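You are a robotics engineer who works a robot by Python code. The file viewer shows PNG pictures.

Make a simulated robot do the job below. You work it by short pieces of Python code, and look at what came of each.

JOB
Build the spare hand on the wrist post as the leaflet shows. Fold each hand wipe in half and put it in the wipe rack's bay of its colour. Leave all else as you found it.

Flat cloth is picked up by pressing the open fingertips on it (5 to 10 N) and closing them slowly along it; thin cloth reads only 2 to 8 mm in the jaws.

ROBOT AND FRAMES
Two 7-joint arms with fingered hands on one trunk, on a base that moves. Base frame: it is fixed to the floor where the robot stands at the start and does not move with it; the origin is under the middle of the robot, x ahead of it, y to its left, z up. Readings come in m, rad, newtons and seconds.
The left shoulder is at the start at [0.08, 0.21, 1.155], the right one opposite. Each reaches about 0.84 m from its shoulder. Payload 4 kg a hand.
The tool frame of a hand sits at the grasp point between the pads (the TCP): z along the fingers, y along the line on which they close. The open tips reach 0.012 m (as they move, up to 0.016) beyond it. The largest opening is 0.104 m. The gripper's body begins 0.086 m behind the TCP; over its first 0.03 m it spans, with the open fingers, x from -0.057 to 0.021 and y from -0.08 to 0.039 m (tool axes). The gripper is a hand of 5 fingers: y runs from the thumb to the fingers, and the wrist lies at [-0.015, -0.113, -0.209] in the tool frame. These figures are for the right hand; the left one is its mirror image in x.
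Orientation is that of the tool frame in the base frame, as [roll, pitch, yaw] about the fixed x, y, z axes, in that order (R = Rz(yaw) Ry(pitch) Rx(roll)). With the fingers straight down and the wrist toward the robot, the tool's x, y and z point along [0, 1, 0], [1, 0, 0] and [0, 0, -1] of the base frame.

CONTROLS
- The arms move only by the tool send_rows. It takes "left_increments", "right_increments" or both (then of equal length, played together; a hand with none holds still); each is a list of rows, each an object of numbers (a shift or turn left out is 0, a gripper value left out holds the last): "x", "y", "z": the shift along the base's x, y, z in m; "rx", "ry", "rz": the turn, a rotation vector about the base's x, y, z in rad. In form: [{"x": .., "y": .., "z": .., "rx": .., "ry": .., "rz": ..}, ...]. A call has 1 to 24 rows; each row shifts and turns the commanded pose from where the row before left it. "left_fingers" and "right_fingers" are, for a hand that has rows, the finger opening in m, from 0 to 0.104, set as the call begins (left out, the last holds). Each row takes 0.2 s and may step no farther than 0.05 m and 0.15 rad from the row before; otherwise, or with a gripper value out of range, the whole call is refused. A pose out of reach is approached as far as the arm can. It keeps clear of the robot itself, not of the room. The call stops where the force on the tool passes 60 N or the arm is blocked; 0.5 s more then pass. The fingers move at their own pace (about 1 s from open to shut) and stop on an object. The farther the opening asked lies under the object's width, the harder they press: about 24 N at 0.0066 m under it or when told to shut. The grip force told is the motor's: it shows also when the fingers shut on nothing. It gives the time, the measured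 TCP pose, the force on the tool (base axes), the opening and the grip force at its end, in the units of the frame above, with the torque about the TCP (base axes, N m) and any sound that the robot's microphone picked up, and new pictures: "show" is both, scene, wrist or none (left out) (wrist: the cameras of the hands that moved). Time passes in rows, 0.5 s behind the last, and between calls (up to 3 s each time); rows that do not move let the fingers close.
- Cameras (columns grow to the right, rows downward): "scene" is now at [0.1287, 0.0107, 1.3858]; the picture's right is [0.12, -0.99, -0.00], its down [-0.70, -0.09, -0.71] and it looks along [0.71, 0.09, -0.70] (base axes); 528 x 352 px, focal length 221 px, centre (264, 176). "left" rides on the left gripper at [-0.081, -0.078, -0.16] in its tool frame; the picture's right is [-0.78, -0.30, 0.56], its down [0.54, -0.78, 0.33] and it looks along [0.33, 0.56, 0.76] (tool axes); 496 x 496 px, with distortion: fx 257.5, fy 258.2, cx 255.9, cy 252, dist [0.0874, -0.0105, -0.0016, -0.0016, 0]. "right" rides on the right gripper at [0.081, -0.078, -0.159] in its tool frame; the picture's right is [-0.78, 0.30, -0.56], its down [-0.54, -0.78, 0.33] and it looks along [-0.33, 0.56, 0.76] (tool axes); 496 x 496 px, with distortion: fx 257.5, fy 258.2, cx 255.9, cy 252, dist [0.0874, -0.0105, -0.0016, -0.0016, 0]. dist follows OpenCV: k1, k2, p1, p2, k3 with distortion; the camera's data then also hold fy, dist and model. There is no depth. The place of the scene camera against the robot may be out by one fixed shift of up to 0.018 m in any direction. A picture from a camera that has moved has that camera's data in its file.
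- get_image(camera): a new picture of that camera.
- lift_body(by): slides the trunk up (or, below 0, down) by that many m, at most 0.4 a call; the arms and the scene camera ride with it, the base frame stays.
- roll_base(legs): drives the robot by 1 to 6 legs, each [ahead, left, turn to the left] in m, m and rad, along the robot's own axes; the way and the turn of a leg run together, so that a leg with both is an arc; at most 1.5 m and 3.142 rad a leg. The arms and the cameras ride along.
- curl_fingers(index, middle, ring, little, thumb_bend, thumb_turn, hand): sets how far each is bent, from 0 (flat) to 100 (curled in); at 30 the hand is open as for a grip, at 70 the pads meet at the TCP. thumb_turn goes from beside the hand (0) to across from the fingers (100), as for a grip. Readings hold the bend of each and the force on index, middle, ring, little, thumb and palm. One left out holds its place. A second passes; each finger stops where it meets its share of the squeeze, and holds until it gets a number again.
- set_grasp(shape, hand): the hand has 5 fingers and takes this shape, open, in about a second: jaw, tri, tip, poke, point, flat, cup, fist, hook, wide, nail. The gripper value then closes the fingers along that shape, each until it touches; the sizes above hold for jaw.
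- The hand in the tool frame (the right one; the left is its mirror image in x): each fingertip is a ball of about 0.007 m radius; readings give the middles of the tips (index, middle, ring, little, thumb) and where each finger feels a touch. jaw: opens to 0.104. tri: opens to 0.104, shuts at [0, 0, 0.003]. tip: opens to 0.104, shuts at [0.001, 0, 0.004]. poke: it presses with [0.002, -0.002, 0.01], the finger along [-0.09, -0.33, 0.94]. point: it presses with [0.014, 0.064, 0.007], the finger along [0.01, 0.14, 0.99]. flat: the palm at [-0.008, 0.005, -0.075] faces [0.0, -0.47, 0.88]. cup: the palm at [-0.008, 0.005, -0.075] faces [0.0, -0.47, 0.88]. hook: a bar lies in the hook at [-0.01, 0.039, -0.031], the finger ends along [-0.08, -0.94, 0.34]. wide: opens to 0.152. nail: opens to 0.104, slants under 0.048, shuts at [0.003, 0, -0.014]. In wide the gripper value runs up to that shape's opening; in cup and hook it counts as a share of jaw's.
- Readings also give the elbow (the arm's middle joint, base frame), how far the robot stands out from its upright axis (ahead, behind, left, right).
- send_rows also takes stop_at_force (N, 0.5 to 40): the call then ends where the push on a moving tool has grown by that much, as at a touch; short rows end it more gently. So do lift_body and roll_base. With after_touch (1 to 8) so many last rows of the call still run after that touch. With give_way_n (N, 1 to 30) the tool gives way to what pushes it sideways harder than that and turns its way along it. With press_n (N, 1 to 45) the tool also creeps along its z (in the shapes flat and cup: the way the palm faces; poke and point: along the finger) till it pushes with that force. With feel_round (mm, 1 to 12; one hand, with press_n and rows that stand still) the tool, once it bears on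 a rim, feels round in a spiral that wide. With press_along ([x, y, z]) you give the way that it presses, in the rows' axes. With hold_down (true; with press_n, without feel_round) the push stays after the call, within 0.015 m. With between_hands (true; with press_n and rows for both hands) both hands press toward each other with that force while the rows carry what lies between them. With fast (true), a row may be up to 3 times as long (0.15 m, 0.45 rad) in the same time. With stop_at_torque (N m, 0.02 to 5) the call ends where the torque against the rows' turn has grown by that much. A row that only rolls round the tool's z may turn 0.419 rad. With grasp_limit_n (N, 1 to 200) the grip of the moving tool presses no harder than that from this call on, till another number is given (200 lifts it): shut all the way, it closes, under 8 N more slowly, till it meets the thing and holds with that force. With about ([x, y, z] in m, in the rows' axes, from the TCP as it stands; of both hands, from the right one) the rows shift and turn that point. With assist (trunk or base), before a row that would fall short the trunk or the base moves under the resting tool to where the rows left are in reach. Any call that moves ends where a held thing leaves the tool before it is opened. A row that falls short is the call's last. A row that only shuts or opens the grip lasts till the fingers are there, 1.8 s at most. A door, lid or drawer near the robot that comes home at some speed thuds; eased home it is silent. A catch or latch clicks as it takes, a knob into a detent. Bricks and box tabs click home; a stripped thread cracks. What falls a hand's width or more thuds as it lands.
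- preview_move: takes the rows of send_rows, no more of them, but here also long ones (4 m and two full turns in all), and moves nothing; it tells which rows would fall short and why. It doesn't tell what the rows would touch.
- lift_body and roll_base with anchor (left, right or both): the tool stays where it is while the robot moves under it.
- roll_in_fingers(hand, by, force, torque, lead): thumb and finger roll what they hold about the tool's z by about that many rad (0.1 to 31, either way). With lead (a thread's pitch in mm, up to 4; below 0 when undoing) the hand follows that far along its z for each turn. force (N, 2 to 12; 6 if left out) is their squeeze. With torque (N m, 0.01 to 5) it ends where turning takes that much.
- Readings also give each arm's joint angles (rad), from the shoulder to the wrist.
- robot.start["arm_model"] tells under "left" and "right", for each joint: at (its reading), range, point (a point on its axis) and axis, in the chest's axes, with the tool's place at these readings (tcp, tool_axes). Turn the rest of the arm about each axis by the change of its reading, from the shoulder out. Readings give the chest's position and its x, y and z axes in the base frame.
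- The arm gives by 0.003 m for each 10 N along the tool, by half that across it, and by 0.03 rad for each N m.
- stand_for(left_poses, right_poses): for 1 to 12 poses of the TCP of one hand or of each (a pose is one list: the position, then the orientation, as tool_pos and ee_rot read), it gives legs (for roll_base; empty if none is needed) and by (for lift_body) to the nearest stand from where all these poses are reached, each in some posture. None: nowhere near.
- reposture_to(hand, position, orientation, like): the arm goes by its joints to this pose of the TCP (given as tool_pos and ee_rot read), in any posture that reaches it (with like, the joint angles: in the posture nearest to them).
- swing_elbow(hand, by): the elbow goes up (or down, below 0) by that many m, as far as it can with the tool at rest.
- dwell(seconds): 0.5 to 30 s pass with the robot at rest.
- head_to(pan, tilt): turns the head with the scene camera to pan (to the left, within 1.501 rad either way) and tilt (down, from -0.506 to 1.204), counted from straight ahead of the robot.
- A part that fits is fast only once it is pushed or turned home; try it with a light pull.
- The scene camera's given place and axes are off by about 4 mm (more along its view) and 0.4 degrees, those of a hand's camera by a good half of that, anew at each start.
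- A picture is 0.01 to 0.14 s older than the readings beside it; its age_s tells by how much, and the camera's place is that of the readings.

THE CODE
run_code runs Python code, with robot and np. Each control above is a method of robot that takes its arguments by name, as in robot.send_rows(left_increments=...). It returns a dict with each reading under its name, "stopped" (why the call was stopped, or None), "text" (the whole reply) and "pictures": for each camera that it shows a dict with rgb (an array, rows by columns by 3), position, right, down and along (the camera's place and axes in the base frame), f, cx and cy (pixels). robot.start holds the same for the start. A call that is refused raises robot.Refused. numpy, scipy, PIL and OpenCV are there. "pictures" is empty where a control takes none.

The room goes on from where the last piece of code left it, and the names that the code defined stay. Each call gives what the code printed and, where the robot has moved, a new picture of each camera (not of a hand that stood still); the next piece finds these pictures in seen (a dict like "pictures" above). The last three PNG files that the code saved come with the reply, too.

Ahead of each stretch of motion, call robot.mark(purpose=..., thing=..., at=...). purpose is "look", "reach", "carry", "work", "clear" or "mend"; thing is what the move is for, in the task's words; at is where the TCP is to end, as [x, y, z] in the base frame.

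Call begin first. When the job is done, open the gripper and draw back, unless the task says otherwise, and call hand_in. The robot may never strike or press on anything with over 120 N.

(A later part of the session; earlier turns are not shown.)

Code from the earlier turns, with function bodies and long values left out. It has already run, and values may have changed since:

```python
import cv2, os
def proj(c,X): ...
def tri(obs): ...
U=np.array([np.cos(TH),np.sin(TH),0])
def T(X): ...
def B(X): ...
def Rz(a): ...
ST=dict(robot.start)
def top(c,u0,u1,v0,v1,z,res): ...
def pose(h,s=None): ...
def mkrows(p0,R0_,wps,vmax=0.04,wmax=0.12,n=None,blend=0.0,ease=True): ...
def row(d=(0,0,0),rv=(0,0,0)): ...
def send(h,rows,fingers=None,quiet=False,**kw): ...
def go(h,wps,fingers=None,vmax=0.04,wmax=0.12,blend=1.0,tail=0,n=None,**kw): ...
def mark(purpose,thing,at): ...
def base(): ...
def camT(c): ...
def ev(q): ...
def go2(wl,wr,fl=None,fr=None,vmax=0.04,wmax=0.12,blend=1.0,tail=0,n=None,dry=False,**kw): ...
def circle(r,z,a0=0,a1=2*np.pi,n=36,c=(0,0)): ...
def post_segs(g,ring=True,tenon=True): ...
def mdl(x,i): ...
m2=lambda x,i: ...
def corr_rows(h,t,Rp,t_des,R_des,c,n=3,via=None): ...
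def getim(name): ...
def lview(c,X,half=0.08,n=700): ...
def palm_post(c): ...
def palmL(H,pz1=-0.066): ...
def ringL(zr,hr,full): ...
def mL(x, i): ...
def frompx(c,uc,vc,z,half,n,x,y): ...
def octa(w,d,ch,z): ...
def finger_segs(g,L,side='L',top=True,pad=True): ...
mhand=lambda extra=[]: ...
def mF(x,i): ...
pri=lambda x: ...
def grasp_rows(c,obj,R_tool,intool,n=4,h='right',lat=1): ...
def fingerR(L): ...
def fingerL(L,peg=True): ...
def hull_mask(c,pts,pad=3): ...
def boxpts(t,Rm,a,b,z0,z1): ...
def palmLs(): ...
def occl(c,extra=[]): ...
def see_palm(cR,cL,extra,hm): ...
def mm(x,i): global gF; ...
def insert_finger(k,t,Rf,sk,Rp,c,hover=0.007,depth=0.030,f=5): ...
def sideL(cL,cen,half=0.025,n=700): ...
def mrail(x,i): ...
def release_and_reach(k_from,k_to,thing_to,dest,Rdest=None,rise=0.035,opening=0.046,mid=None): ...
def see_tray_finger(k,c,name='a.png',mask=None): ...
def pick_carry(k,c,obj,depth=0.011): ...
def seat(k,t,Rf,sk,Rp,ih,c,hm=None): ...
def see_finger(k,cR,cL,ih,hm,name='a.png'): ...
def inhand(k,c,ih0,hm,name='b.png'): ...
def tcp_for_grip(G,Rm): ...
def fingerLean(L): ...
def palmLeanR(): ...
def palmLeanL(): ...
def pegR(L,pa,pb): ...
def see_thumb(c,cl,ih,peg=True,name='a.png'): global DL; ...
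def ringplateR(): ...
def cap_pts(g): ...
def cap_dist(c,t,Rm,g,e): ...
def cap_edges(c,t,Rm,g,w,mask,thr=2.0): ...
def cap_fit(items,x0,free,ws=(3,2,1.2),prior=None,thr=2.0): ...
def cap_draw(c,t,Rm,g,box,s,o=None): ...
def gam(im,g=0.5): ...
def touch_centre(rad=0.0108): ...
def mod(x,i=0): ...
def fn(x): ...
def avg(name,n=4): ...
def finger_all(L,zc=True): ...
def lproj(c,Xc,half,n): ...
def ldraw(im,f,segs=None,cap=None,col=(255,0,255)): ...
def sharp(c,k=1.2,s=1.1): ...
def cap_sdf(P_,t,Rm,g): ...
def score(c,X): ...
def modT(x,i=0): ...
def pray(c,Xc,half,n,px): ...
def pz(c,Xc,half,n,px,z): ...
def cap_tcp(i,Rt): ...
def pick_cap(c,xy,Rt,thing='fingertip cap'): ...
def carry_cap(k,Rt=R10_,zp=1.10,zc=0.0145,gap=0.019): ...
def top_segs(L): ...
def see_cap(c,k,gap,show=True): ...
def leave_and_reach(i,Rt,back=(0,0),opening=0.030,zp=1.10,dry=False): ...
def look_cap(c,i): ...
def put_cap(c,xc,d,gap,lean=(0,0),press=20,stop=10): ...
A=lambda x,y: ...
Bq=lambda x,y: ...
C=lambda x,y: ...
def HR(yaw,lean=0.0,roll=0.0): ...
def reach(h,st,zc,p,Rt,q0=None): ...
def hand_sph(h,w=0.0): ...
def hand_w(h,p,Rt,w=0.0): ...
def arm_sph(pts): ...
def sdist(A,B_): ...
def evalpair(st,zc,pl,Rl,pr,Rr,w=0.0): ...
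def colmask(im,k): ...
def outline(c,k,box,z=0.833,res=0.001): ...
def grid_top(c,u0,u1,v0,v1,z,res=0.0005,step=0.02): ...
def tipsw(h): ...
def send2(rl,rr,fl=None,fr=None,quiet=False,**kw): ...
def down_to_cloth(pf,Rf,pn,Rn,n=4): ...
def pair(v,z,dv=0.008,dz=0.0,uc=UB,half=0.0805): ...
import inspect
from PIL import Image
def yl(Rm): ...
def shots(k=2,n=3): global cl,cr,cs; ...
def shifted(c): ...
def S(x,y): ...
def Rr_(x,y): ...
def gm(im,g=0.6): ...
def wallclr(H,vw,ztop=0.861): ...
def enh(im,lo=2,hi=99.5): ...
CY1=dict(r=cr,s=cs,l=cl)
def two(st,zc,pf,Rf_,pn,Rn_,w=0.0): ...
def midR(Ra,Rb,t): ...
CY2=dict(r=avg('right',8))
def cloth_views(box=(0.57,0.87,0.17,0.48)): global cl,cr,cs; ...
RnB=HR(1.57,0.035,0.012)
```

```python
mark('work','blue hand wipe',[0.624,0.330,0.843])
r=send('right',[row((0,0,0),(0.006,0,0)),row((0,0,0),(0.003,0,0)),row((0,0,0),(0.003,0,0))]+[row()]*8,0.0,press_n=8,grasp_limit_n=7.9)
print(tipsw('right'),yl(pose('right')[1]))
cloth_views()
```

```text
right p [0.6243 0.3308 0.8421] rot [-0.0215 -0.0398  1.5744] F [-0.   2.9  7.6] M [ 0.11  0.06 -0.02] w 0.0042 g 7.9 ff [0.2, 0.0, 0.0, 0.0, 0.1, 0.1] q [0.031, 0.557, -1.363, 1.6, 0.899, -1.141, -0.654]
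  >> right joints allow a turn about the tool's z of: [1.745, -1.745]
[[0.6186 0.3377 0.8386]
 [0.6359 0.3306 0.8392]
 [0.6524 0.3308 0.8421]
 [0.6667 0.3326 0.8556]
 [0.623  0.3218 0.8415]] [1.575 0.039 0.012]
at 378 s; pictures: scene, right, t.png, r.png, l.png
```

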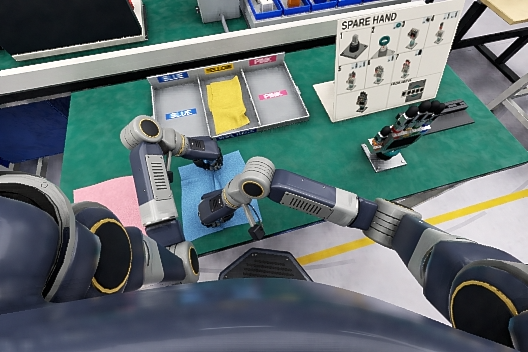

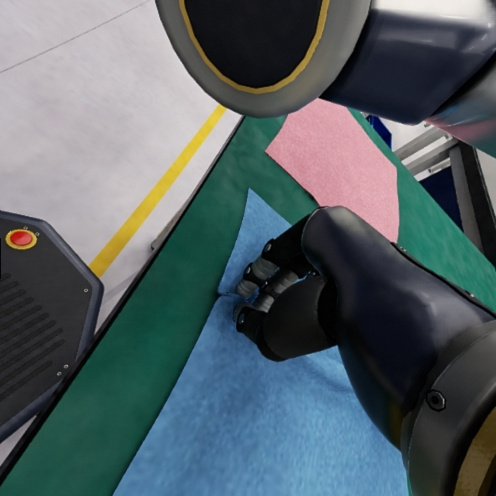

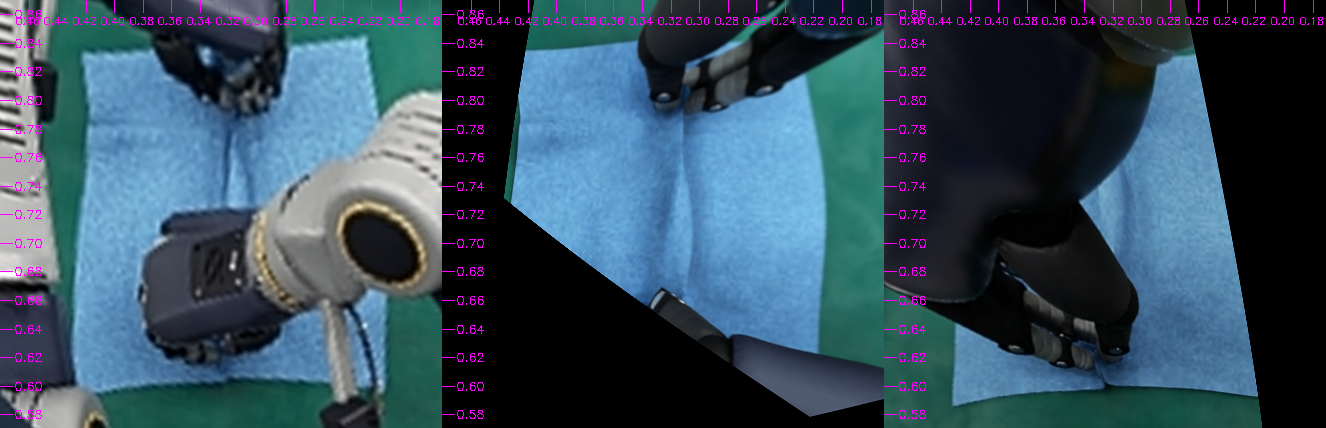

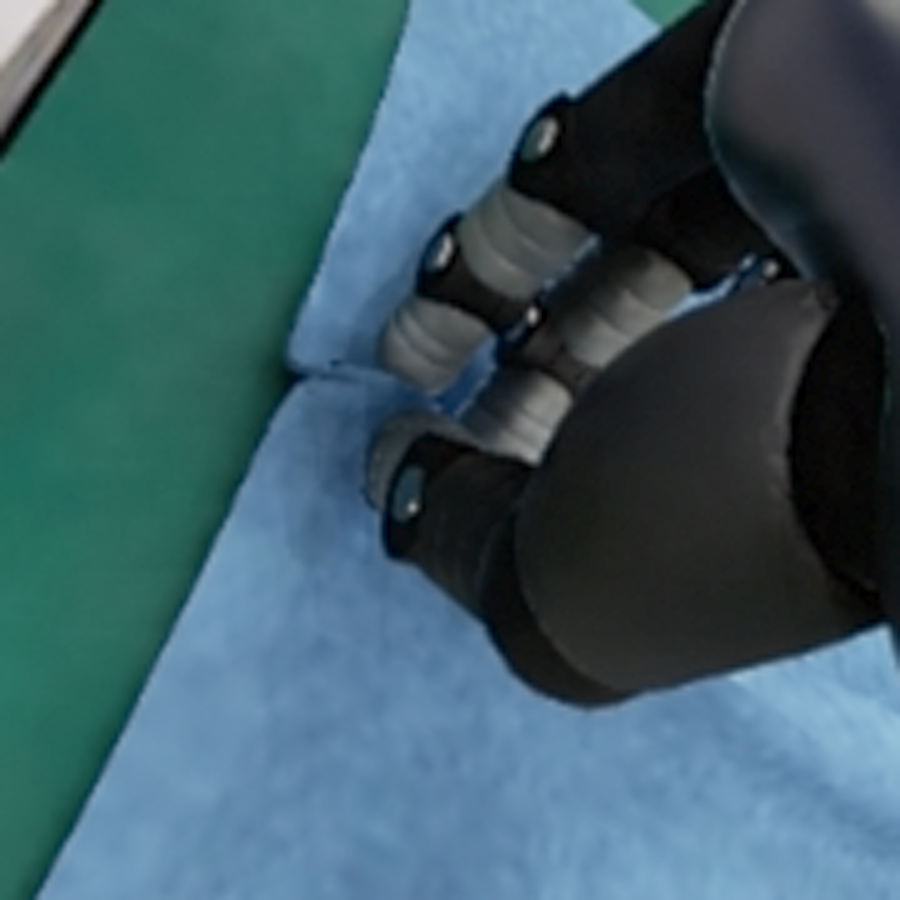

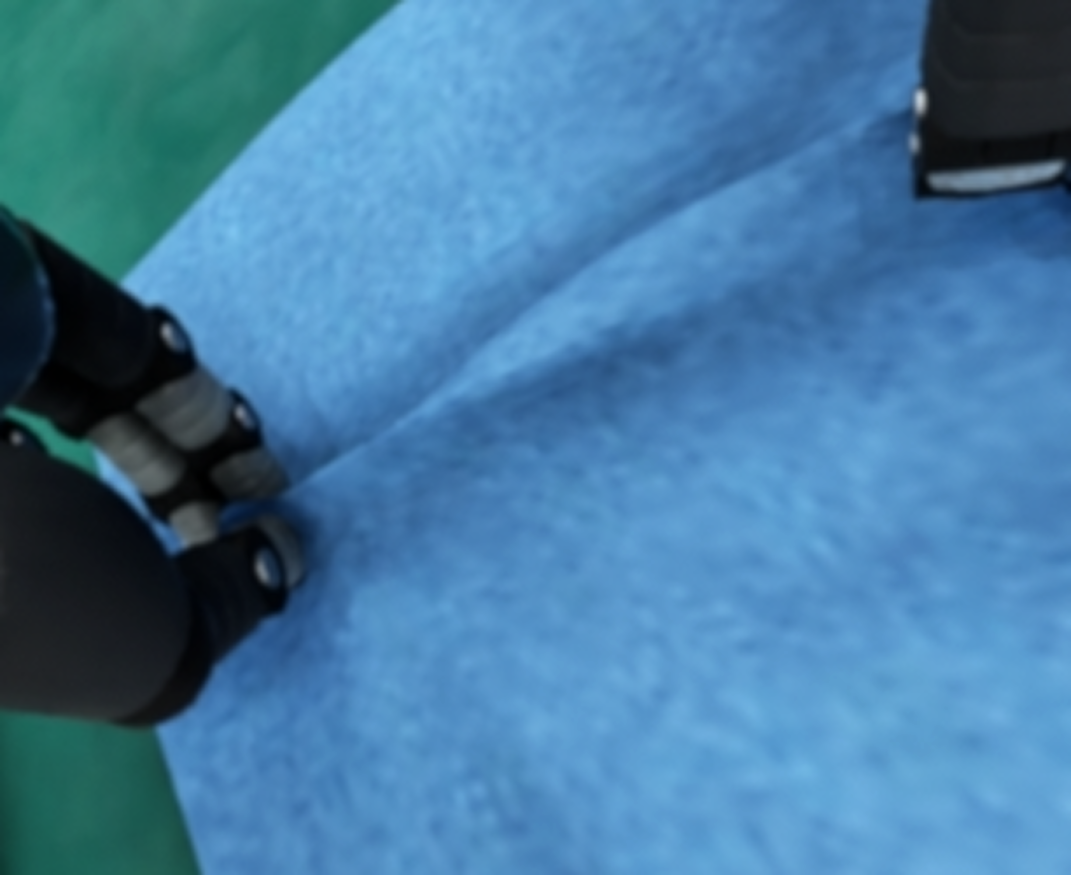

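```python
mark('work','blue hand wipe',[0.80,0.325,1.0])
pl,Rl=pose('left');pr,Rr=pose('right')
rl=[row()]*2+mkrows(pl,Rl,[([0.7965,0.322,0.895],None)],n=5)
rr=[row()]*2+mkrows(pr,Rr,[([0.625,0.328,0.895],None)],n=5)
r=send2(rl,rr,0.0,0.0,grasp_limit_n=22)
cloth_views()
```

```text
left p [0.7945 0.3225 0.892 ] rot [ 0.0137 -0.0381 -1.5669] F [-0.8 -0.5 -0.9] M [-0.03 -0.01  0.03] w 0.0014 g 22.5 ff [0.0, 0.0, 0.1, 0.0, 0.0, 0.1] q [0.349, 0.187, 0.072, 1.836, 0.696, -1.913, -1.328]
right p [0.6263 0.3266 0.8907] rot [-0.0262 -0.0335  1.5743] F [1.3 0.5 0.5] M [-0.07 -0.05  0.05] w 0.0 g 21.3 ff [0.1, 0.1, 0.1, 0.0, 0.0, 0.1] q [0.0, 0.635, -1.297, 1.702, 0.934, -1.258, -0.557]
  >> left joints allow a turn about the tool's z of: [0.175, -1.92]
  >> right joints allow a turn about the tool's z of: [1.92, -1.745]
at 380 s; pictures: scene, right, left, t.png, r.png, l.png
```

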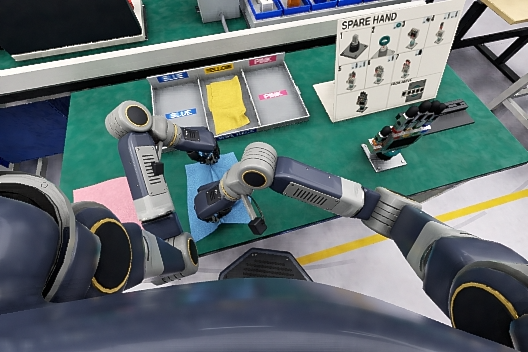

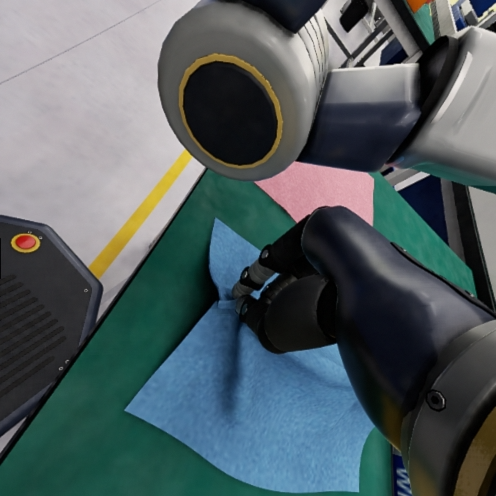

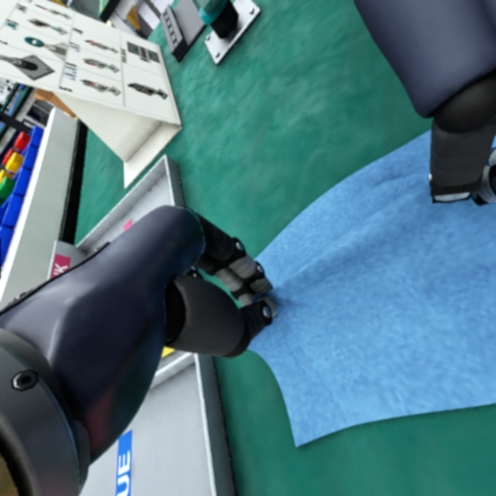

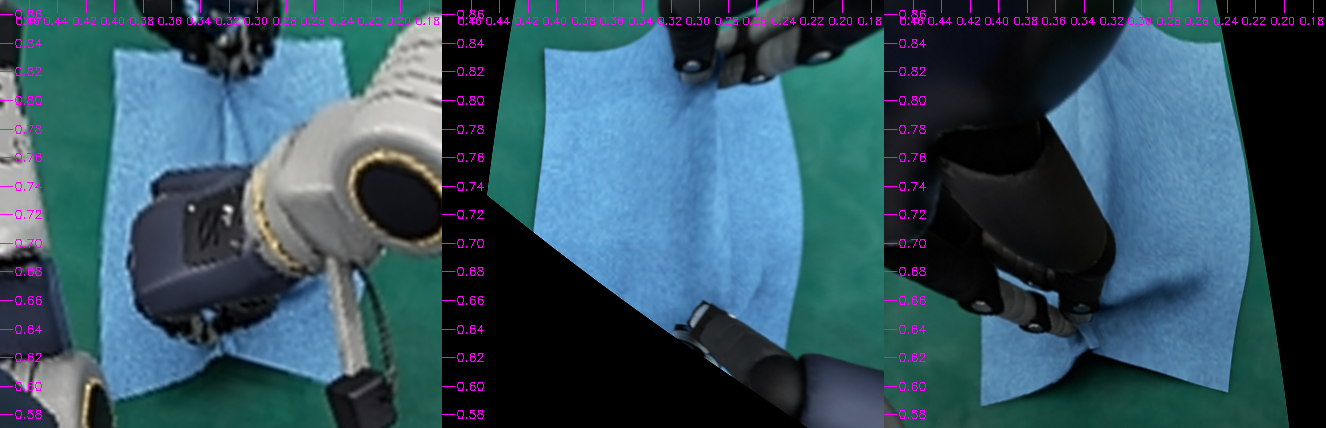

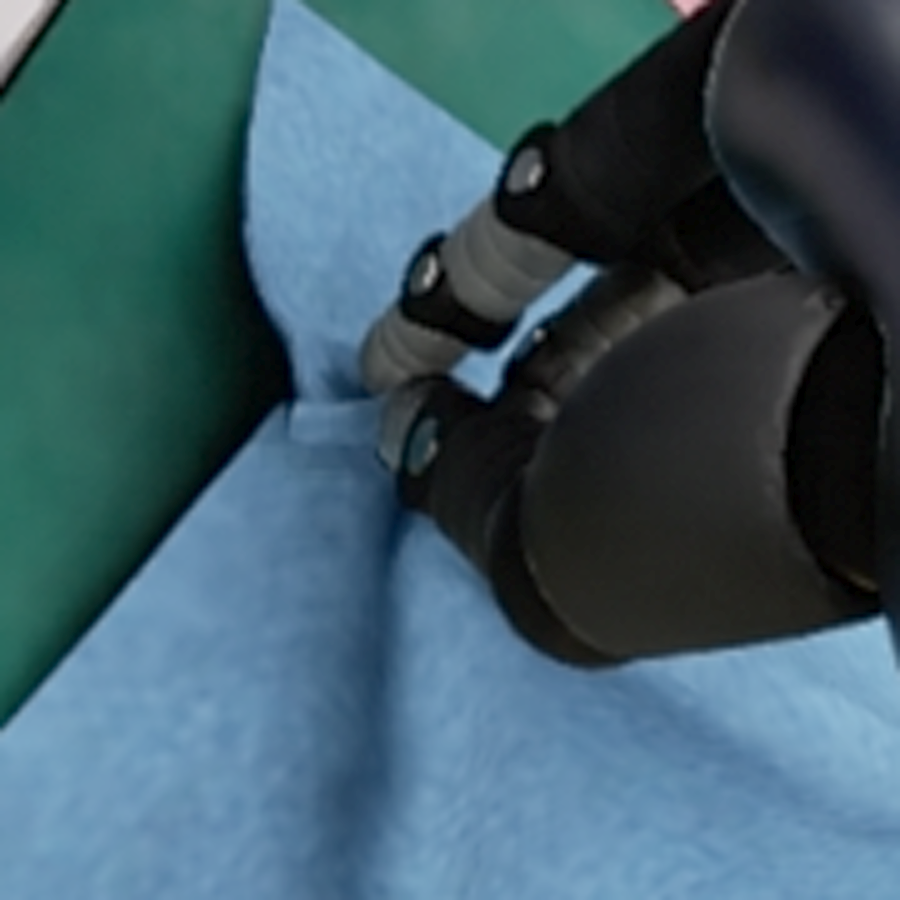

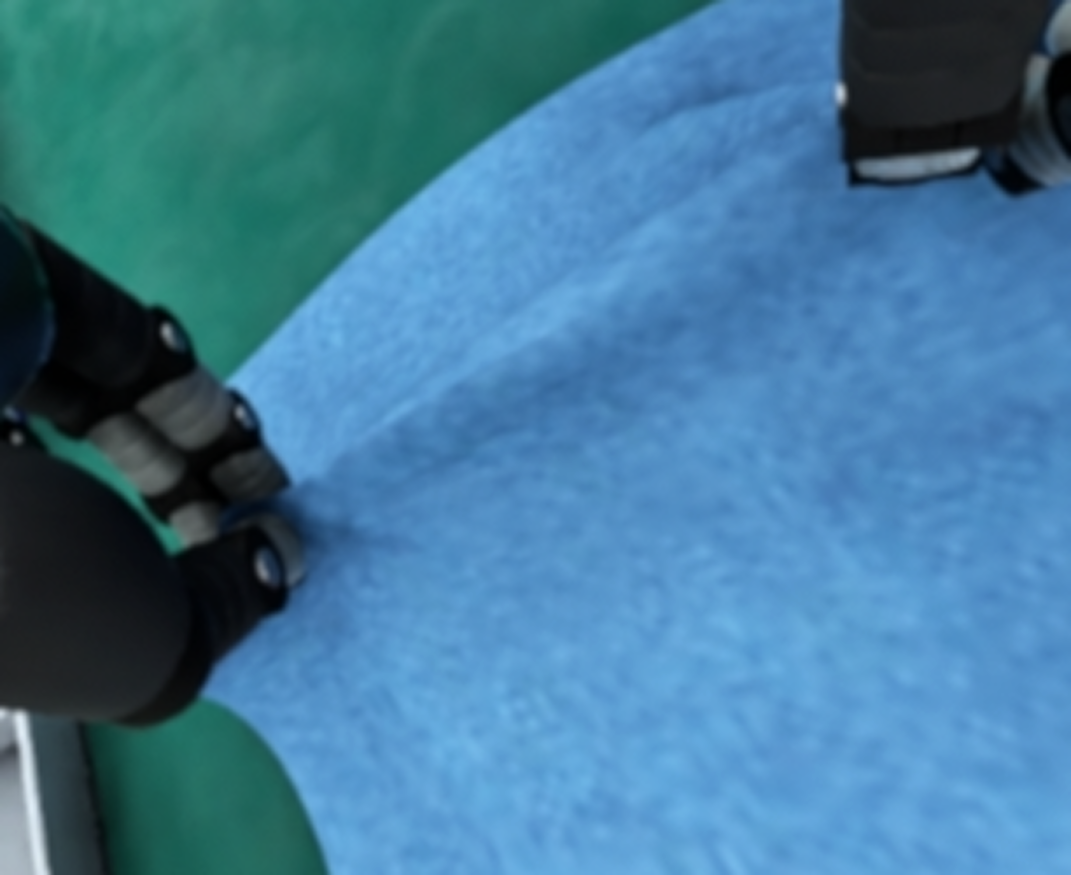

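```python
STB=(0.385,0.44,-0.35)
def predrive(p,Rm,stn):
    s=base();a=s[2]-stn[2]
    return np.r_[s[:2],0]+Rz(a)@(np.array(p)-[stn[0],stn[1],0]),Rz(a)@Rm
RfC=HR(-1.55,0.20,0.0);RnC=HR(1.52,0.06,0.0)
pf_,Rf_=predrive([1.114,0.40,1.005],RfC,STB);pn_,Rn_=predrive([0.942,0.40,1.005],RnC,STB)
print(pf_,pn_)
print(two(STB,1.25,np.array([1.114,0.40,1.005]),RfC,np.array([0.942,0.40,1.005]),RnC))
for v,z,ro in [(0.515,0.96,0.1),(0.355,0.866,0.05),(0.27,0.97,0),(0.425,0.866,0)]:
    print(v,two(STB,1.25,np.array([1.116,v,z]),HR(-1.52,0.26,0),np.array([0.944,v,z]),HR(1.48,0.08,ro)))
```

```text
[1.0766 0.2028 1.005 ] [0.9047 0.2097 1.005 ]
L e0.000 a0.00 m0.53 d0.565 elb[0.81 0.62 1.14] | R e0.000 a0.00 m0.58 d0.559 elb[0.67 0.18 1.15] | gap 0.040 ob 0.288
0.515 L e0.000 a0.00 m0.67 d0.549 elb[0.78 0.69 1.11] | R e0.000 a0.00 m0.39 d0.578 elb[0.66 0.25 1.14] | gap 0.038 ob 0.350
0.355 L e0.000 a0.00 m0.25 d0.588 elb[0.79 0.57 1.11] | R e0.000 a0.00 m0.42 d0.576 elb[0.64 0.17 1.1 ] | gap 0.035 ob 0.264
0.27 L e0.000 a0.00 m0.18 d0.593 elb[0.8  0.52 1.17] | R e0.000 a0.00 m0.61 d0.555 elb[0.64 0.09 1.15] | gap 0.033 ob 0.219
0.425 L e0.000 a0.00 m0.42 d0.575 elb[0.78 0.62 1.09] | R e0.000 a0.00 m0.35 d0.582 elb[0.65 0.22 1.1 ] | gap 0.033 ob 0.309
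at 380 s; pictures: none, as the robot has not moved
```

```python
mark('carry','blue hand wipe',[1.116,0.355,0.866])
Rf1=HR(-1.58,0.12,0.0);Rn1=HR(1.54,0.03,0.0)
wl=[([0.797,0.323,0.965],None),([0.85,0.32,1.005],None),([0.96,0.315,1.01],Rf1)]
wr=[([0.625,0.327,0.965],None),([0.678,0.324,1.005],None),([0.788,0.320,1.01],Rn1)]
r=go2(wl,wr,vmax=0.028,tail=1)
shots()
```

```text
left p [0.9601 0.3143 1.0091] rot [ 0.0909 -0.0994 -1.582 ] F [-1.5 -0.2 -0.9] M [-0.02  0.03  0.01] w 0.0014 g 21.7 ff [0.0, 0.0, 0.0, 0.1, 0.0, 0.0] q [0.738, 0.918, -0.592, 1.342, 1.119, -1.723, -1.087]
right p [0.7879 0.3199 1.0103] rot [-0.0227 -0.0211  1.5383] F [ 1.7 -1.1  0.2] M [ 0.01 -0.    0.02] w 0.0 g 22.0 ff [0.0, 0.0, 0.1, 0.0, 0.1, 0.0] q [-0.274, 1.121, -0.934, 1.182, 1.283, -1.4, -0.721]
  >> left joints allow a turn about the tool's z of: [2.094, -1.745]
  >> right joints allow a turn about the tool's z of: [3.316, -1.047]
at 384 s; pictures: scene, right, left, s.png, l.png, r.png
```

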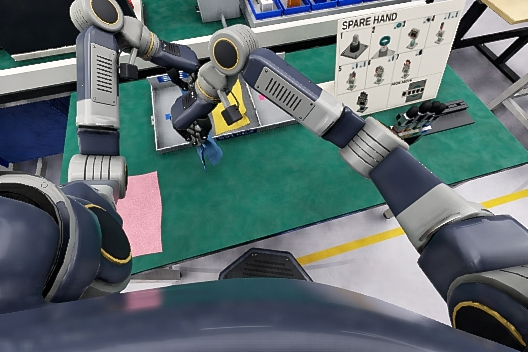

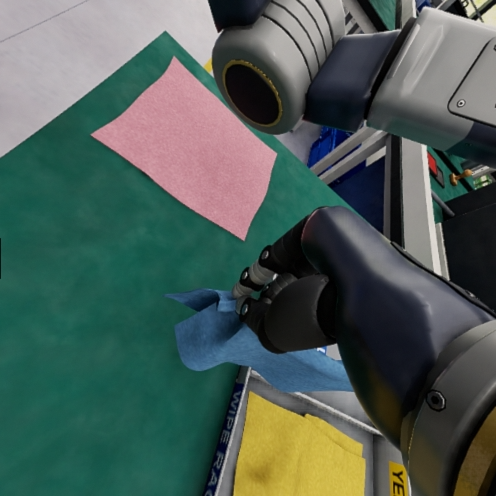

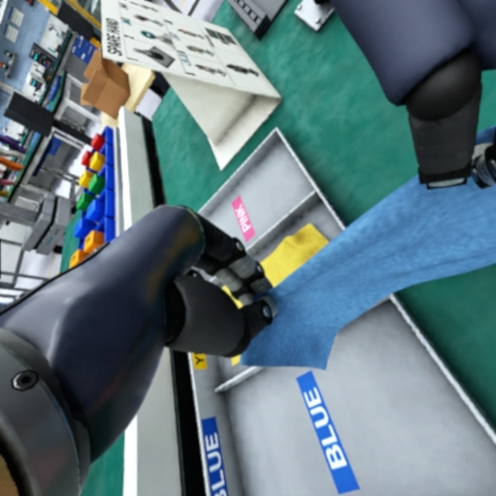

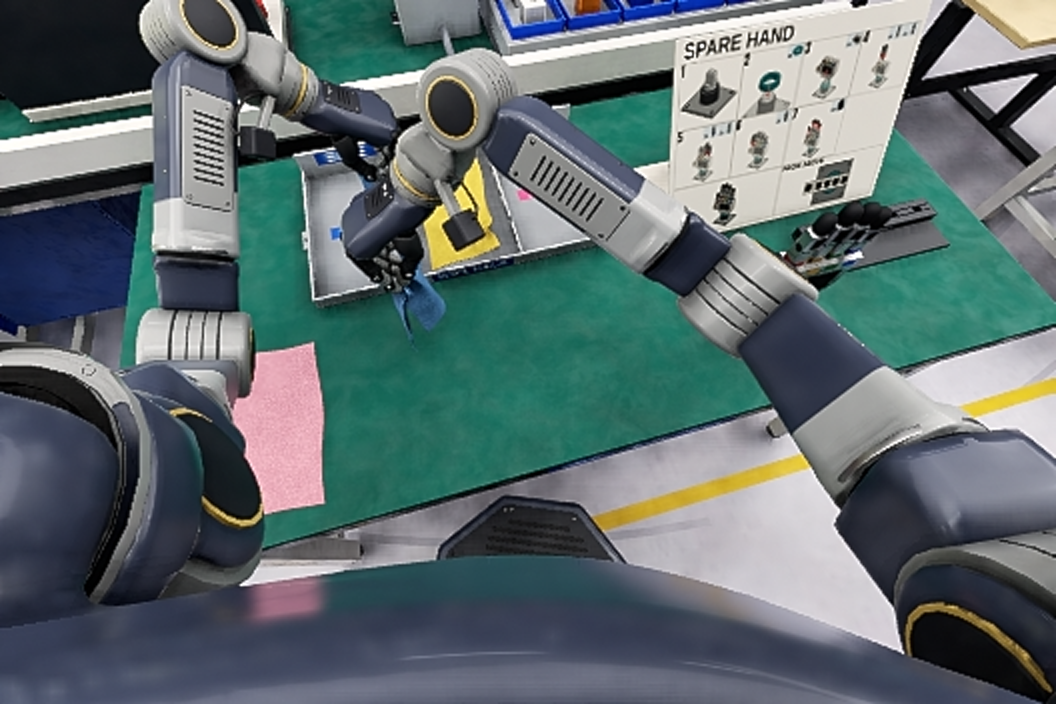

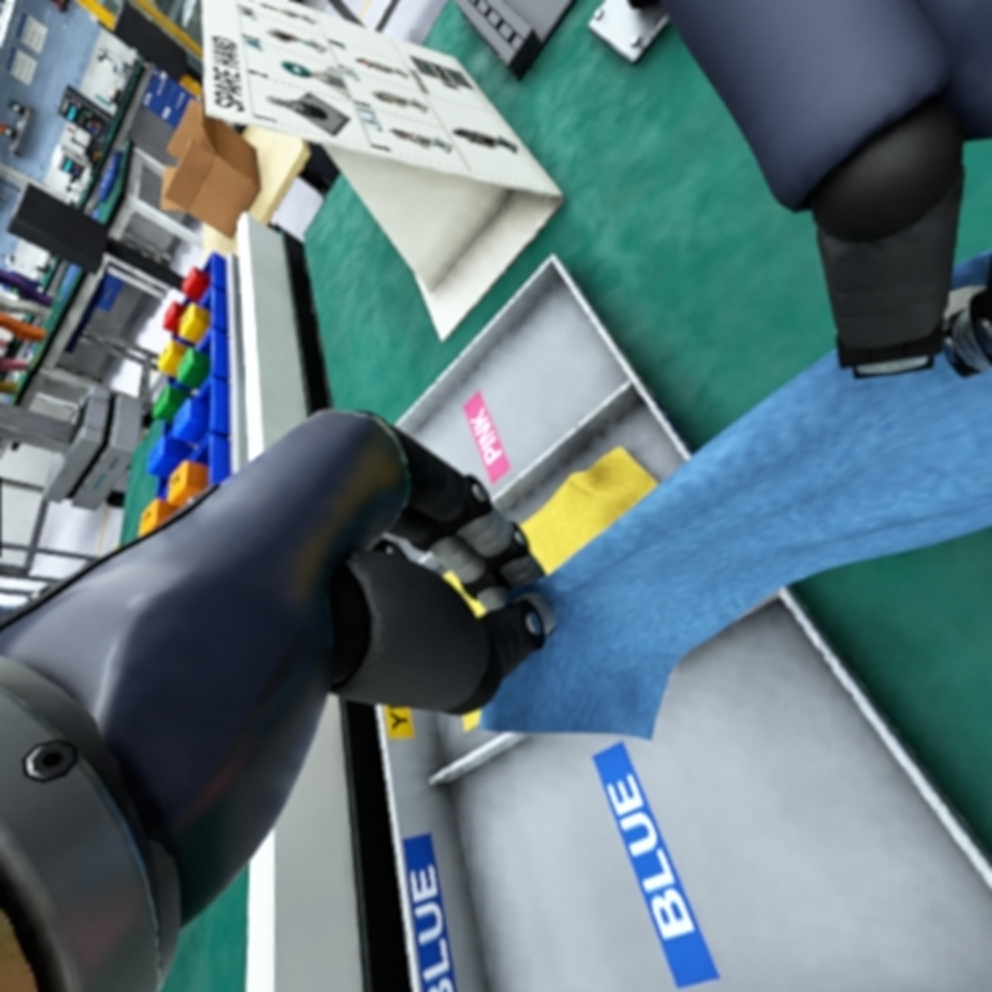

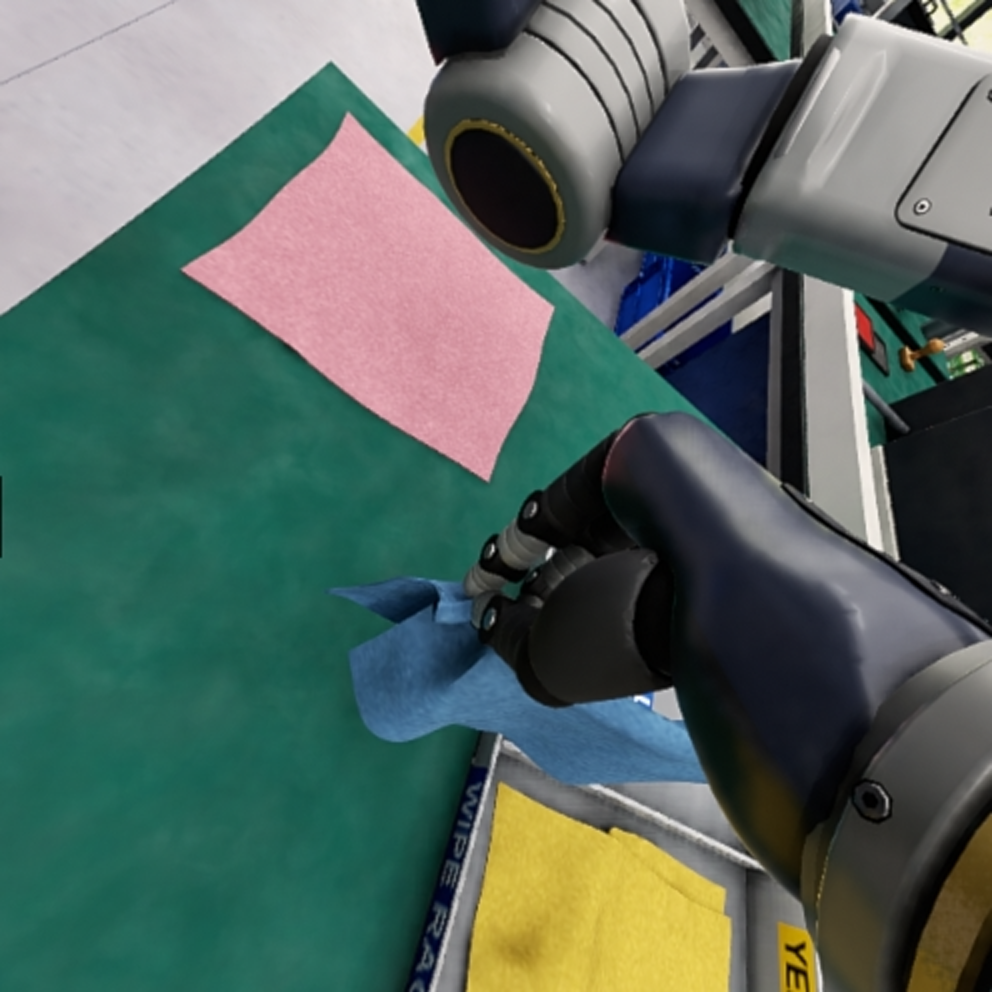

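```python
CY3=dict(r=avg('right',10),l=avg('left',6))
for st_ in [(0.39,0.35,-0.37),(0.39,0.38,-0.40),(0.395,0.34,-0.33),(0.40,0.36,-0.36)]:
    print(st_)
    for v,z in [(0.26,0.975),(0.424,0.866)]:
        print('  ',v,two(st_,1.25,np.array([1.116,v,z]),HR(-1.70,0.28,0),np.array([0.944,v,z]),HR(1.38,0.04,0)))
Image.fromarray(cv2.resize(CY3['r']['rgb'][380:496,225:385],None,fx=7,fy=7,interpolation=cv2.INTER_CUBIC)).save('r.png')
a=top(CY3['r'],0.90,1.19,0.18,0.31,0.838,0.0003);Image.fromarray(np.concatenate([a,enh(a)],1)).save('t.png')
```

```text
(0.39, 0.35, -0.37)
   0.26 L e0.000 a0.00 m0.46 d0.572 elb[0.82 0.5  1.15] | R e0.000 a0.00 m0.58 d0.547 elb[0.65 0.06 1.12] | gap 0.050 ob 0.178
   0.424 L e0.000 a0.00 m0.41 d0.576 elb[0.79 0.58 1.1 ] | R e0.000 a0.00 m0.01 d0.599 elb[0.65 0.21 1.14] | gap 0.050 ob 0.318
(0.39, 0.38, -0.4)
   0.26 L e0.000 a0.00 m0.43 d0.575 elb[0.82 0.51 1.14] | R e0.000 a0.00 m0.61 d0.554 elb[0.64 0.07 1.14] | gap 0.050 ob 0.193
   0.424 L e0.000 a0.00 m0.47 d0.571 elb[0.79 0.59 1.09] | R e0.000 a0.00 m0.08 d0.597 elb[0.65 0.22 1.13] | gap 0.050 ob 0.322
(0.395, 0.34, -0.33)
   0.26 L e0.000 a0.00 m0.45 d0.573 elb[0.82 0.49 1.14] | R e0.000 a0.00 m0.66 d0.534 elb[0.66 0.03 1.13] | gap 0.050 ob 0.149
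   0.424 L e0.000 a0.00 m0.39 d0.578 elb[0.79 0.57 1.1 ] | R e0.000 a0.00 m0.23 d0.590 elb[0.66 0.18 1.11] | gap 0.050 ob 0.280
(0.4, 0.36, -0.36)
   0.26 L e0.000 a0.00 m0.51 d0.567 elb[0.82 0.5  1.13] | R e0.000 a0.00 m0.60 d0.535 elb[0.65 0.05 1.12] | gap 0.050 ob 0.165
   0.424 L e0.000 a0.00 m0.50 d0.568 elb[0.79 0.59 1.09] | R e0.000 a0.00 m0.30 d0.585 elb[0.66 0.18 1.11] | gap 0.050 ob 0.279
at 384 s; pictures: r.png, t.png
```

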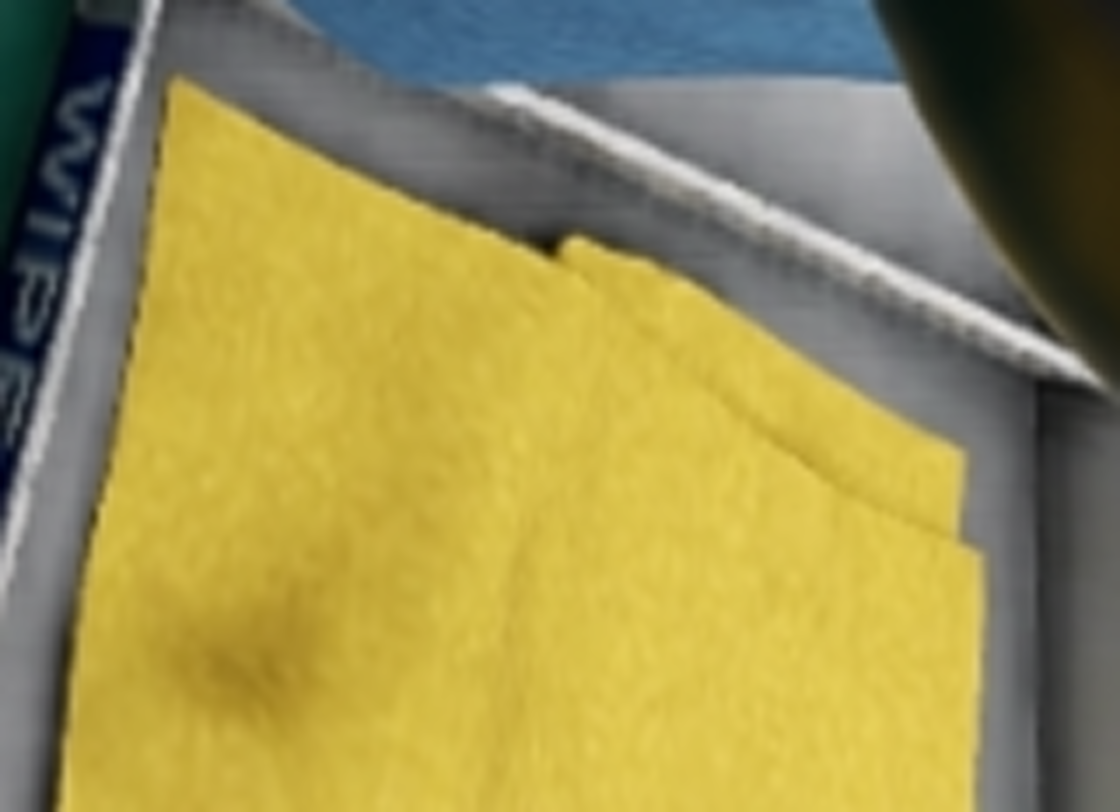

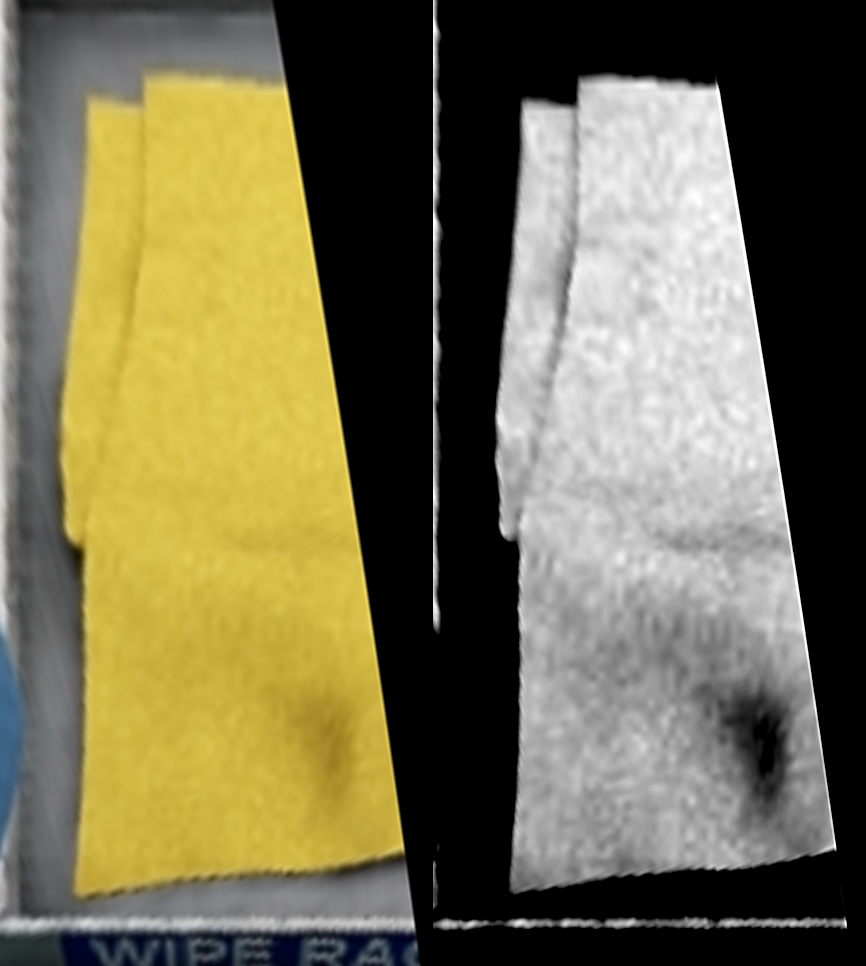

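```python
def edge_pts(c,z,p0,p1,chan,hw=0.005,n=25):
    # subpixel edge along segment p0-p1 (table uv) on plane z
    p0=np.array(p0);p1=np.array(p1);d=(p1-p0)/np.linalg.norm(p1-p0);nn=np.array([-d[1],d[0]]);out=[]
    s=np.linspace(-hw,hw,81);img=chan(c['rgb'].astype(np.float32))
    for t in np.linspace(0,1,n):
        P_=(p0+t*(p1-p0))[None]+s[:,None]*nn
        px=np.array([proj(c,B([a,b,z])) for a,b in P_],np.float32)
        val=cv2.remap(img,px[:,0][None],px[:,1][None],cv2.INTER_CUBIC)[0]
        g=np.abs(np.gradient(cv2.GaussianBlur(val[None],(0,0),3)[0]));k=np.argmax(g);lo,hi=max(k-10,0),min(k+11,81)
        w=np.maximum(g[lo:hi]-0.4*g[k],0);out.append(p0+t*(p1-p0)+(s[lo:hi]@w/w.sum())*nn)
    return np.array(out)
def fitline(P_):
    m=P_.mean(0);d=np.linalg.svd(P_-m)[2][0];return m,d
def corner(c,z,q,d1,d2,chan,L=0.02,hw=0.005):
    q=np.array(q,float)
    for it in range(2):
        a=fitline(edge_pts(c,z,q+0.004*np.array(d1),q+L*np.array(d1),chan,hw,9));b=fitline(edge_pts(c,z,q+0.004*np.array(d2),q+L*np.array(d2),chan,hw,9))
        t=np.linalg.solve(np.c_[a[1],-b[1]],b[0]-a[0]);q=a[0]+t[0]*a[1]
    return q
ych=lambda im:(im[...,0]+im[...,1])/2-im[...,2]
def tri_uv(obs,z):
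    o=[(c,*proj(c,B([q[0],q[1],z]))) for c,q in obs];X,e=tri(o);return np.round(T(X),4),np.round(np.abs(np.array(e)).max(),1)
V=[CY1['r'],CY2['r'],CY3['r']]
qs=[corner(c,0.838,(0.924,0.284),(1,0),(0.1,-1),ych) for c in V];print('near top corner',np.round(qs,4),tri_uv(list(zip(V,qs)),0.838))
for c in V: print(T(c['position']))
ims=[grid_top(c,0.88,1.20,0.0,0.48,0.836,res=0.0008) for c in V]
Image.fromarray(np.concatenate(ims[:2],1)).save('t.png');Image.fromarray(np.concatenate([ims[2],grid_top(CY3['l'],0.88,1.20,0.0,0.48,0.836,res=0.0008)],1)).save('t2.png')
```

```text
near top corner [[0.923  0.2845]
 [0.9227 0.2839]
 [0.9207 0.2879]] (array([0.9258, 0.2888, 0.8306]), np.float64(0.5))
[0.8149 0.1206 1.082 ]
[0.8164 0.1207 1.1202]
[0.7    0.245  1.1672]
Traceback (most recent call last):
  File "code216", line 27, in <module>
    ims=[grid_top(c,0.88,1.20,0.0,0.48,0.836,res=0.0008) for c in V]
         ~~~~~~~~^^^^^^^^^^^^^^^^^^^^^^^^^^^^^^^^^^^^^^^
  File "code163", line 21, in grid_top
    im=top(c,u0,u1,v0,v1,z,res).copy()
       ~~~^^^^^^^^^^^^^^^^^^^^^
  File "code11", line 3, in top
    return rectify(c,B([u1,v1,z]),-V,-U,v1-v0,u1-u0,res)
                                  ^^
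TypeError: bad operand type for unary -: 'list'
at 384 s; pictures: none, as the robot has not moved
```

```python
VW=V;V=B([0,1,0]);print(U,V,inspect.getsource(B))
ims=[grid_top(c,0.88,1.20,0.0,0.48,0.836,res=0.0008) for c in VW]
Image.fromarray(np.concatenate(ims[:2],1)).save('t.png');Image.fromarray(np.concatenate([ims[2],grid_top(CY3['l'],0.88,1.20,0.0,0.48,0.836,res=0.0008)],1)).save('t2.png')
```

```text
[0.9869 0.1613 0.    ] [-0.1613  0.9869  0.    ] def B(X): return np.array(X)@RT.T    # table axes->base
at 384 s; pictures: t.png, t2.png
```

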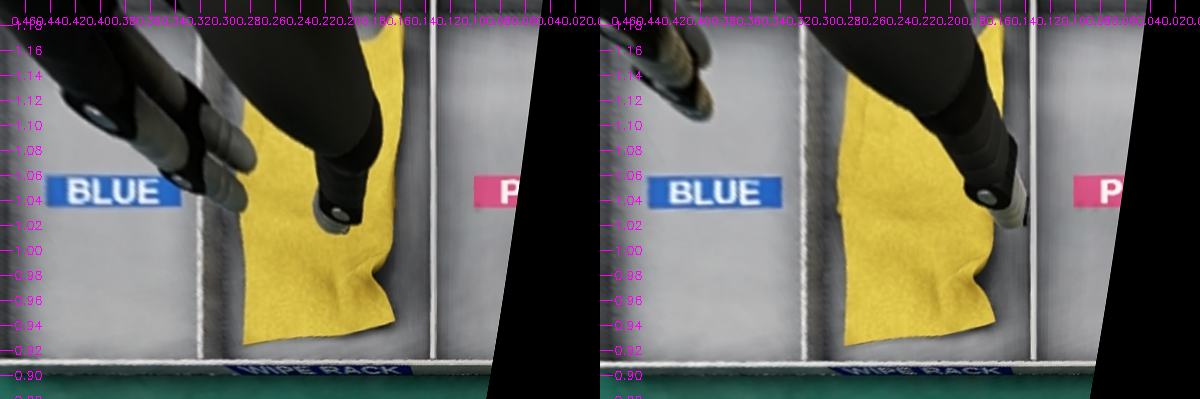

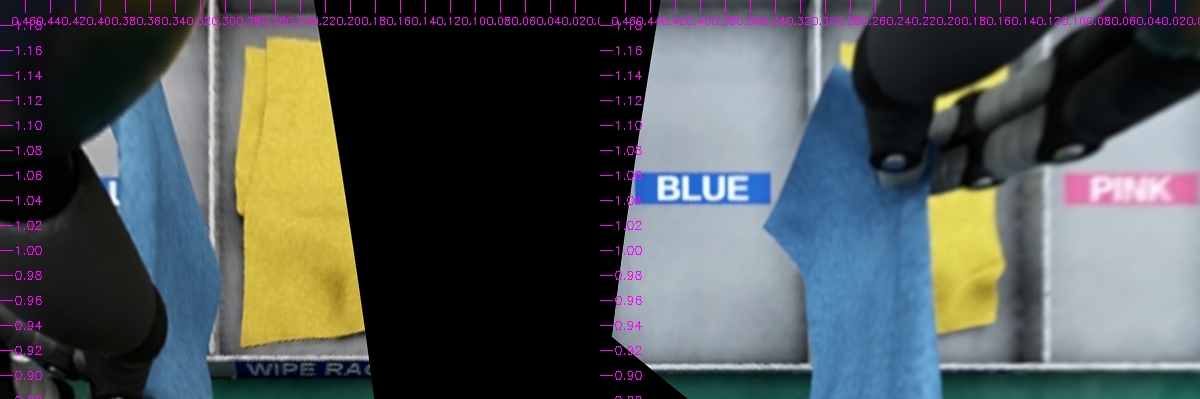

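```python
def line_v(c,z,us,vguess,chan,mode='edge',hw=0.004):
    img=chan(c['rgb'].astype(np.float32));out=[]
    for u,vg in zip(us,vguess):
        s=np.linspace(-hw,hw,81);vals=[]
        for du in np.linspace(-0.004,0.004,5):
            px=np.array([proj(c,B([u+du,vg+x,z])) for x in s],np.float32)
            vals.append(cv2.remap(img,px[:,0][None],px[:,1][None],cv2.INTER_CUBIC)[0])
        val=cv2.GaussianBlur(np.mean(vals,0)[None],(0,0),3)[0]
        g=np.abs(np.gradient(val)) if mode=='edge' else (val-val.min() if mode=='bright' else val.max()-val)
        w=np.maximum(g-0.6*g.max(),0);out.append(vg+s@w/w.sum())
    return np.array(out)
def zfrom(cA,cB,vA,vB,z):
    a=T(cA['position']);b=T(cB['position']);ka=(vA-a[1])/(a[2]-z);kb=(vB-b[1])/(b[2]-z)
    return z+(vA-vB)/(ka-kb)
gch=lambda im:im.mean(-1)
us=np.arange(0.935,1.125,0.01)
cA,cB=CY2['r'],CY3['r']
wA=line_v(cA,0.861,us,[0.304]*len(us),lambda im:im.min(-1),'bright',0.005);wB=line_v(cB,0.861,us,[0.304]*len(us),lambda im:im.min(-1),'bright',0.005)
vg=np.where(us<1.02,0.285,0.291)
eA=line_v(cA,0.836,us,vg,ych,'edge',0.007);eB=line_v(cB,0.836,us,vg,ych,'edge',0.007)
eA1=line_v(CY1['r'],0.836,us,vg,ych,'edge',0.007);wA1=line_v(CY1['r'],0.861,us,[0.304]*len(us),lambda im:im.min(-1),'bright',0.005)
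for i,u in enumerate(us): print('%.3f wall v %.4f %.4f z %.4f %.4f | edge v %.4f %.4f z %.4f %.4f'%(u,wA[i],wB[i],zfrom(cA,cB,wA[i],wB[i],0.861),zfrom(CY1['r'],cB,wA1[i],wB[i],0.861),eA[i],eB[i],zfrom(cA,cB,eA[i],eB[i],0.836),zfrom(CY1['r'],cB,eA1[i],eB[i],0.836)))
```

```text
0.935 wall v 0.3002 0.3004 z 0.8607 0.8609 | edge v 0.2844 0.2870 z 0.8300 0.8326
0.945 wall v 0.3003 0.2993 z 0.8629 0.8627 | edge v 0.2840 0.2864 z 0.8307 0.8331
0.955 wall v 0.3002 0.2993 z 0.8627 0.8631 | edge v 0.2836 0.2857 z 0.8314 0.8339
0.965 wall v 0.3004 0.3004 z 0.8611 0.8614 | edge v 0.2831 0.2852 z 0.8315 0.8341
0.975 wall v 0.3005 0.3021 z 0.8578 0.8583 | edge v 0.2829 0.2849 z 0.8316 0.8339
0.985 wall v 0.3003 0.3051 z 0.8514 0.8534 | edge v 0.2832 0.2848 z 0.8324 0.8343
0.995 wall v 0.3005 0.3058 z 0.8502 0.8529 | edge v 0.2837 0.2849 z 0.8333 0.8356
1.005 wall v 0.3006 0.3061 z 0.8499 0.8518 | edge v 0.2849 0.2852 z 0.8354 0.8371
1.015 wall v 0.3005 0.3060 z 0.8499 0.8527 | edge v 0.2859 0.2853 z 0.8375 0.8395
1.025 wall v 0.3005 0.3061 z 0.8496 0.8641 | edge v 0.2872 0.2858 z 0.8391 0.8405
1.035 wall v 0.3008 0.3062 z 0.8501 0.8646 | edge v 0.2899 0.2908 z 0.8340 0.8258
1.045 wall v 0.3006 0.3062 z 0.8496 0.8648 | edge v 0.2897 0.2913 z 0.8326 0.8244
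1.055 wall v 0.3012 0.3061 z 0.8512 0.8650 | edge v 0.2905 0.2921 z 0.8326 0.8290
1.065 wall v 0.3009 0.3060 z 0.8508 0.8499 | edge v 0.2897 0.2919 z 0.8311 0.8358
1.075 wall v 0.3008 0.3060 z 0.8505 0.8501 | edge v 0.2894 0.2914 z 0.8317 0.8325
1.085 wall v 0.3008 0.3061 z 0.8502 0.8498 | edge v 0.2879 0.2901 z 0.8313 0.8265
1.095 wall v 0.3006 0.3062 z 0.8497 0.8507 | edge v 0.2865 0.2889 z 0.8307 0.8304
1.105 wall v 0.3009 0.3059 z 0.8509 0.8528 | edge v 0.2857 0.2877 z 0.8316 0.8328
1.115 wall v 0.3007 0.3061 z 0.8501 0.8525 | edge v 0.2855 0.2866 z 0.8334 0.8343
at 384 s; pictures: none, as the robot has not moved
```

```python
def hp(c,box,z,res):
    im=top(c,*box,z,res).astype(np.float32);g=im[...,0]+im[...,1];m=(ych(im)>60).astype(np.uint8)
    m=cv2.erode(m,np.ones((7,7),np.uint8)).astype(np.float32)
    lo=cv2.GaussianBlur(g*m,(0,0),0.003/res)/(cv2.GaussianBlur(m,(0,0),0.003/res)+1e-6)
    return (cv2.GaussianBlur(g,(0,0),0.0005/res)-lo)*m,m
def sweep(cA,cB,box,zs,res=0.0005,win=0.006,offs=((0,0),)):
    best=None
    A_=[hp(cA,box,z,res) for z in zs];B_=[hp(cB,box,z,res) for z in zs];outs=[]
    for of in offs:
        Sv=[]
        for (a,ma),(b,mb) in zip(A_,B_):
            b=np.roll(b,of,(0,1));G=lambda x:cv2.GaussianBlur(x,(0,0),win/res)
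            Sv.append(G(a*b)/np.sqrt(G(a*a)*G(b*b)+1e-3))
        Sv=np.array(Sv);m=(A_[len(zs)//3][1]*B_[len(zs)//3][1])>0
        outs.append((Sv.max(0)[m].mean(),of,Sv,m))
    outs.sort(key=lambda t:-t[0]);print([(round(float(o[0]),3),o[1]) for o in outs[:6]])
    return outs[0]
box=(0.91,1.18,0.15,0.30);zs=np.arange(0.824,0.858,0.001)
sc,of,Sv,m=sweep(CY2['r'],CY3['r'],box,zs,offs=[(i,0) for i in range(-6,7)])
def show_h(Sv,m,zs,z0,z1,name):
    k=Sv.argmax(0);Z=zs[k];col=cv2.applyColorMap((np.clip((Z-z0)/(z1-z0),0,1)*255).astype(np.uint8),cv2.COLORMAP_TURBO)[...,::-1]*(m[...,None])
    q=np.dstack([(np.clip(Sv.max(0),0,1)*255*m).astype(np.uint8)]*3)
    Image.fromarray(cv2.resize(np.concatenate([col.astype(np.uint8),q],1),None,fx=1.6,fy=1.6,interpolation=cv2.INTER_NEAREST)).save(name);return Z
Z=show_h(Sv,m,zs,0.828,0.85,'t.png')
```

```text
[(0.747, (1, 0)), (0.724, (0, 0)), (0.719, (2, 0)), (0.654, (-1, 0)), (0.649, (3, 0)), (0.553, (-2, 0))]
at 384 s; pictures: t.png
```

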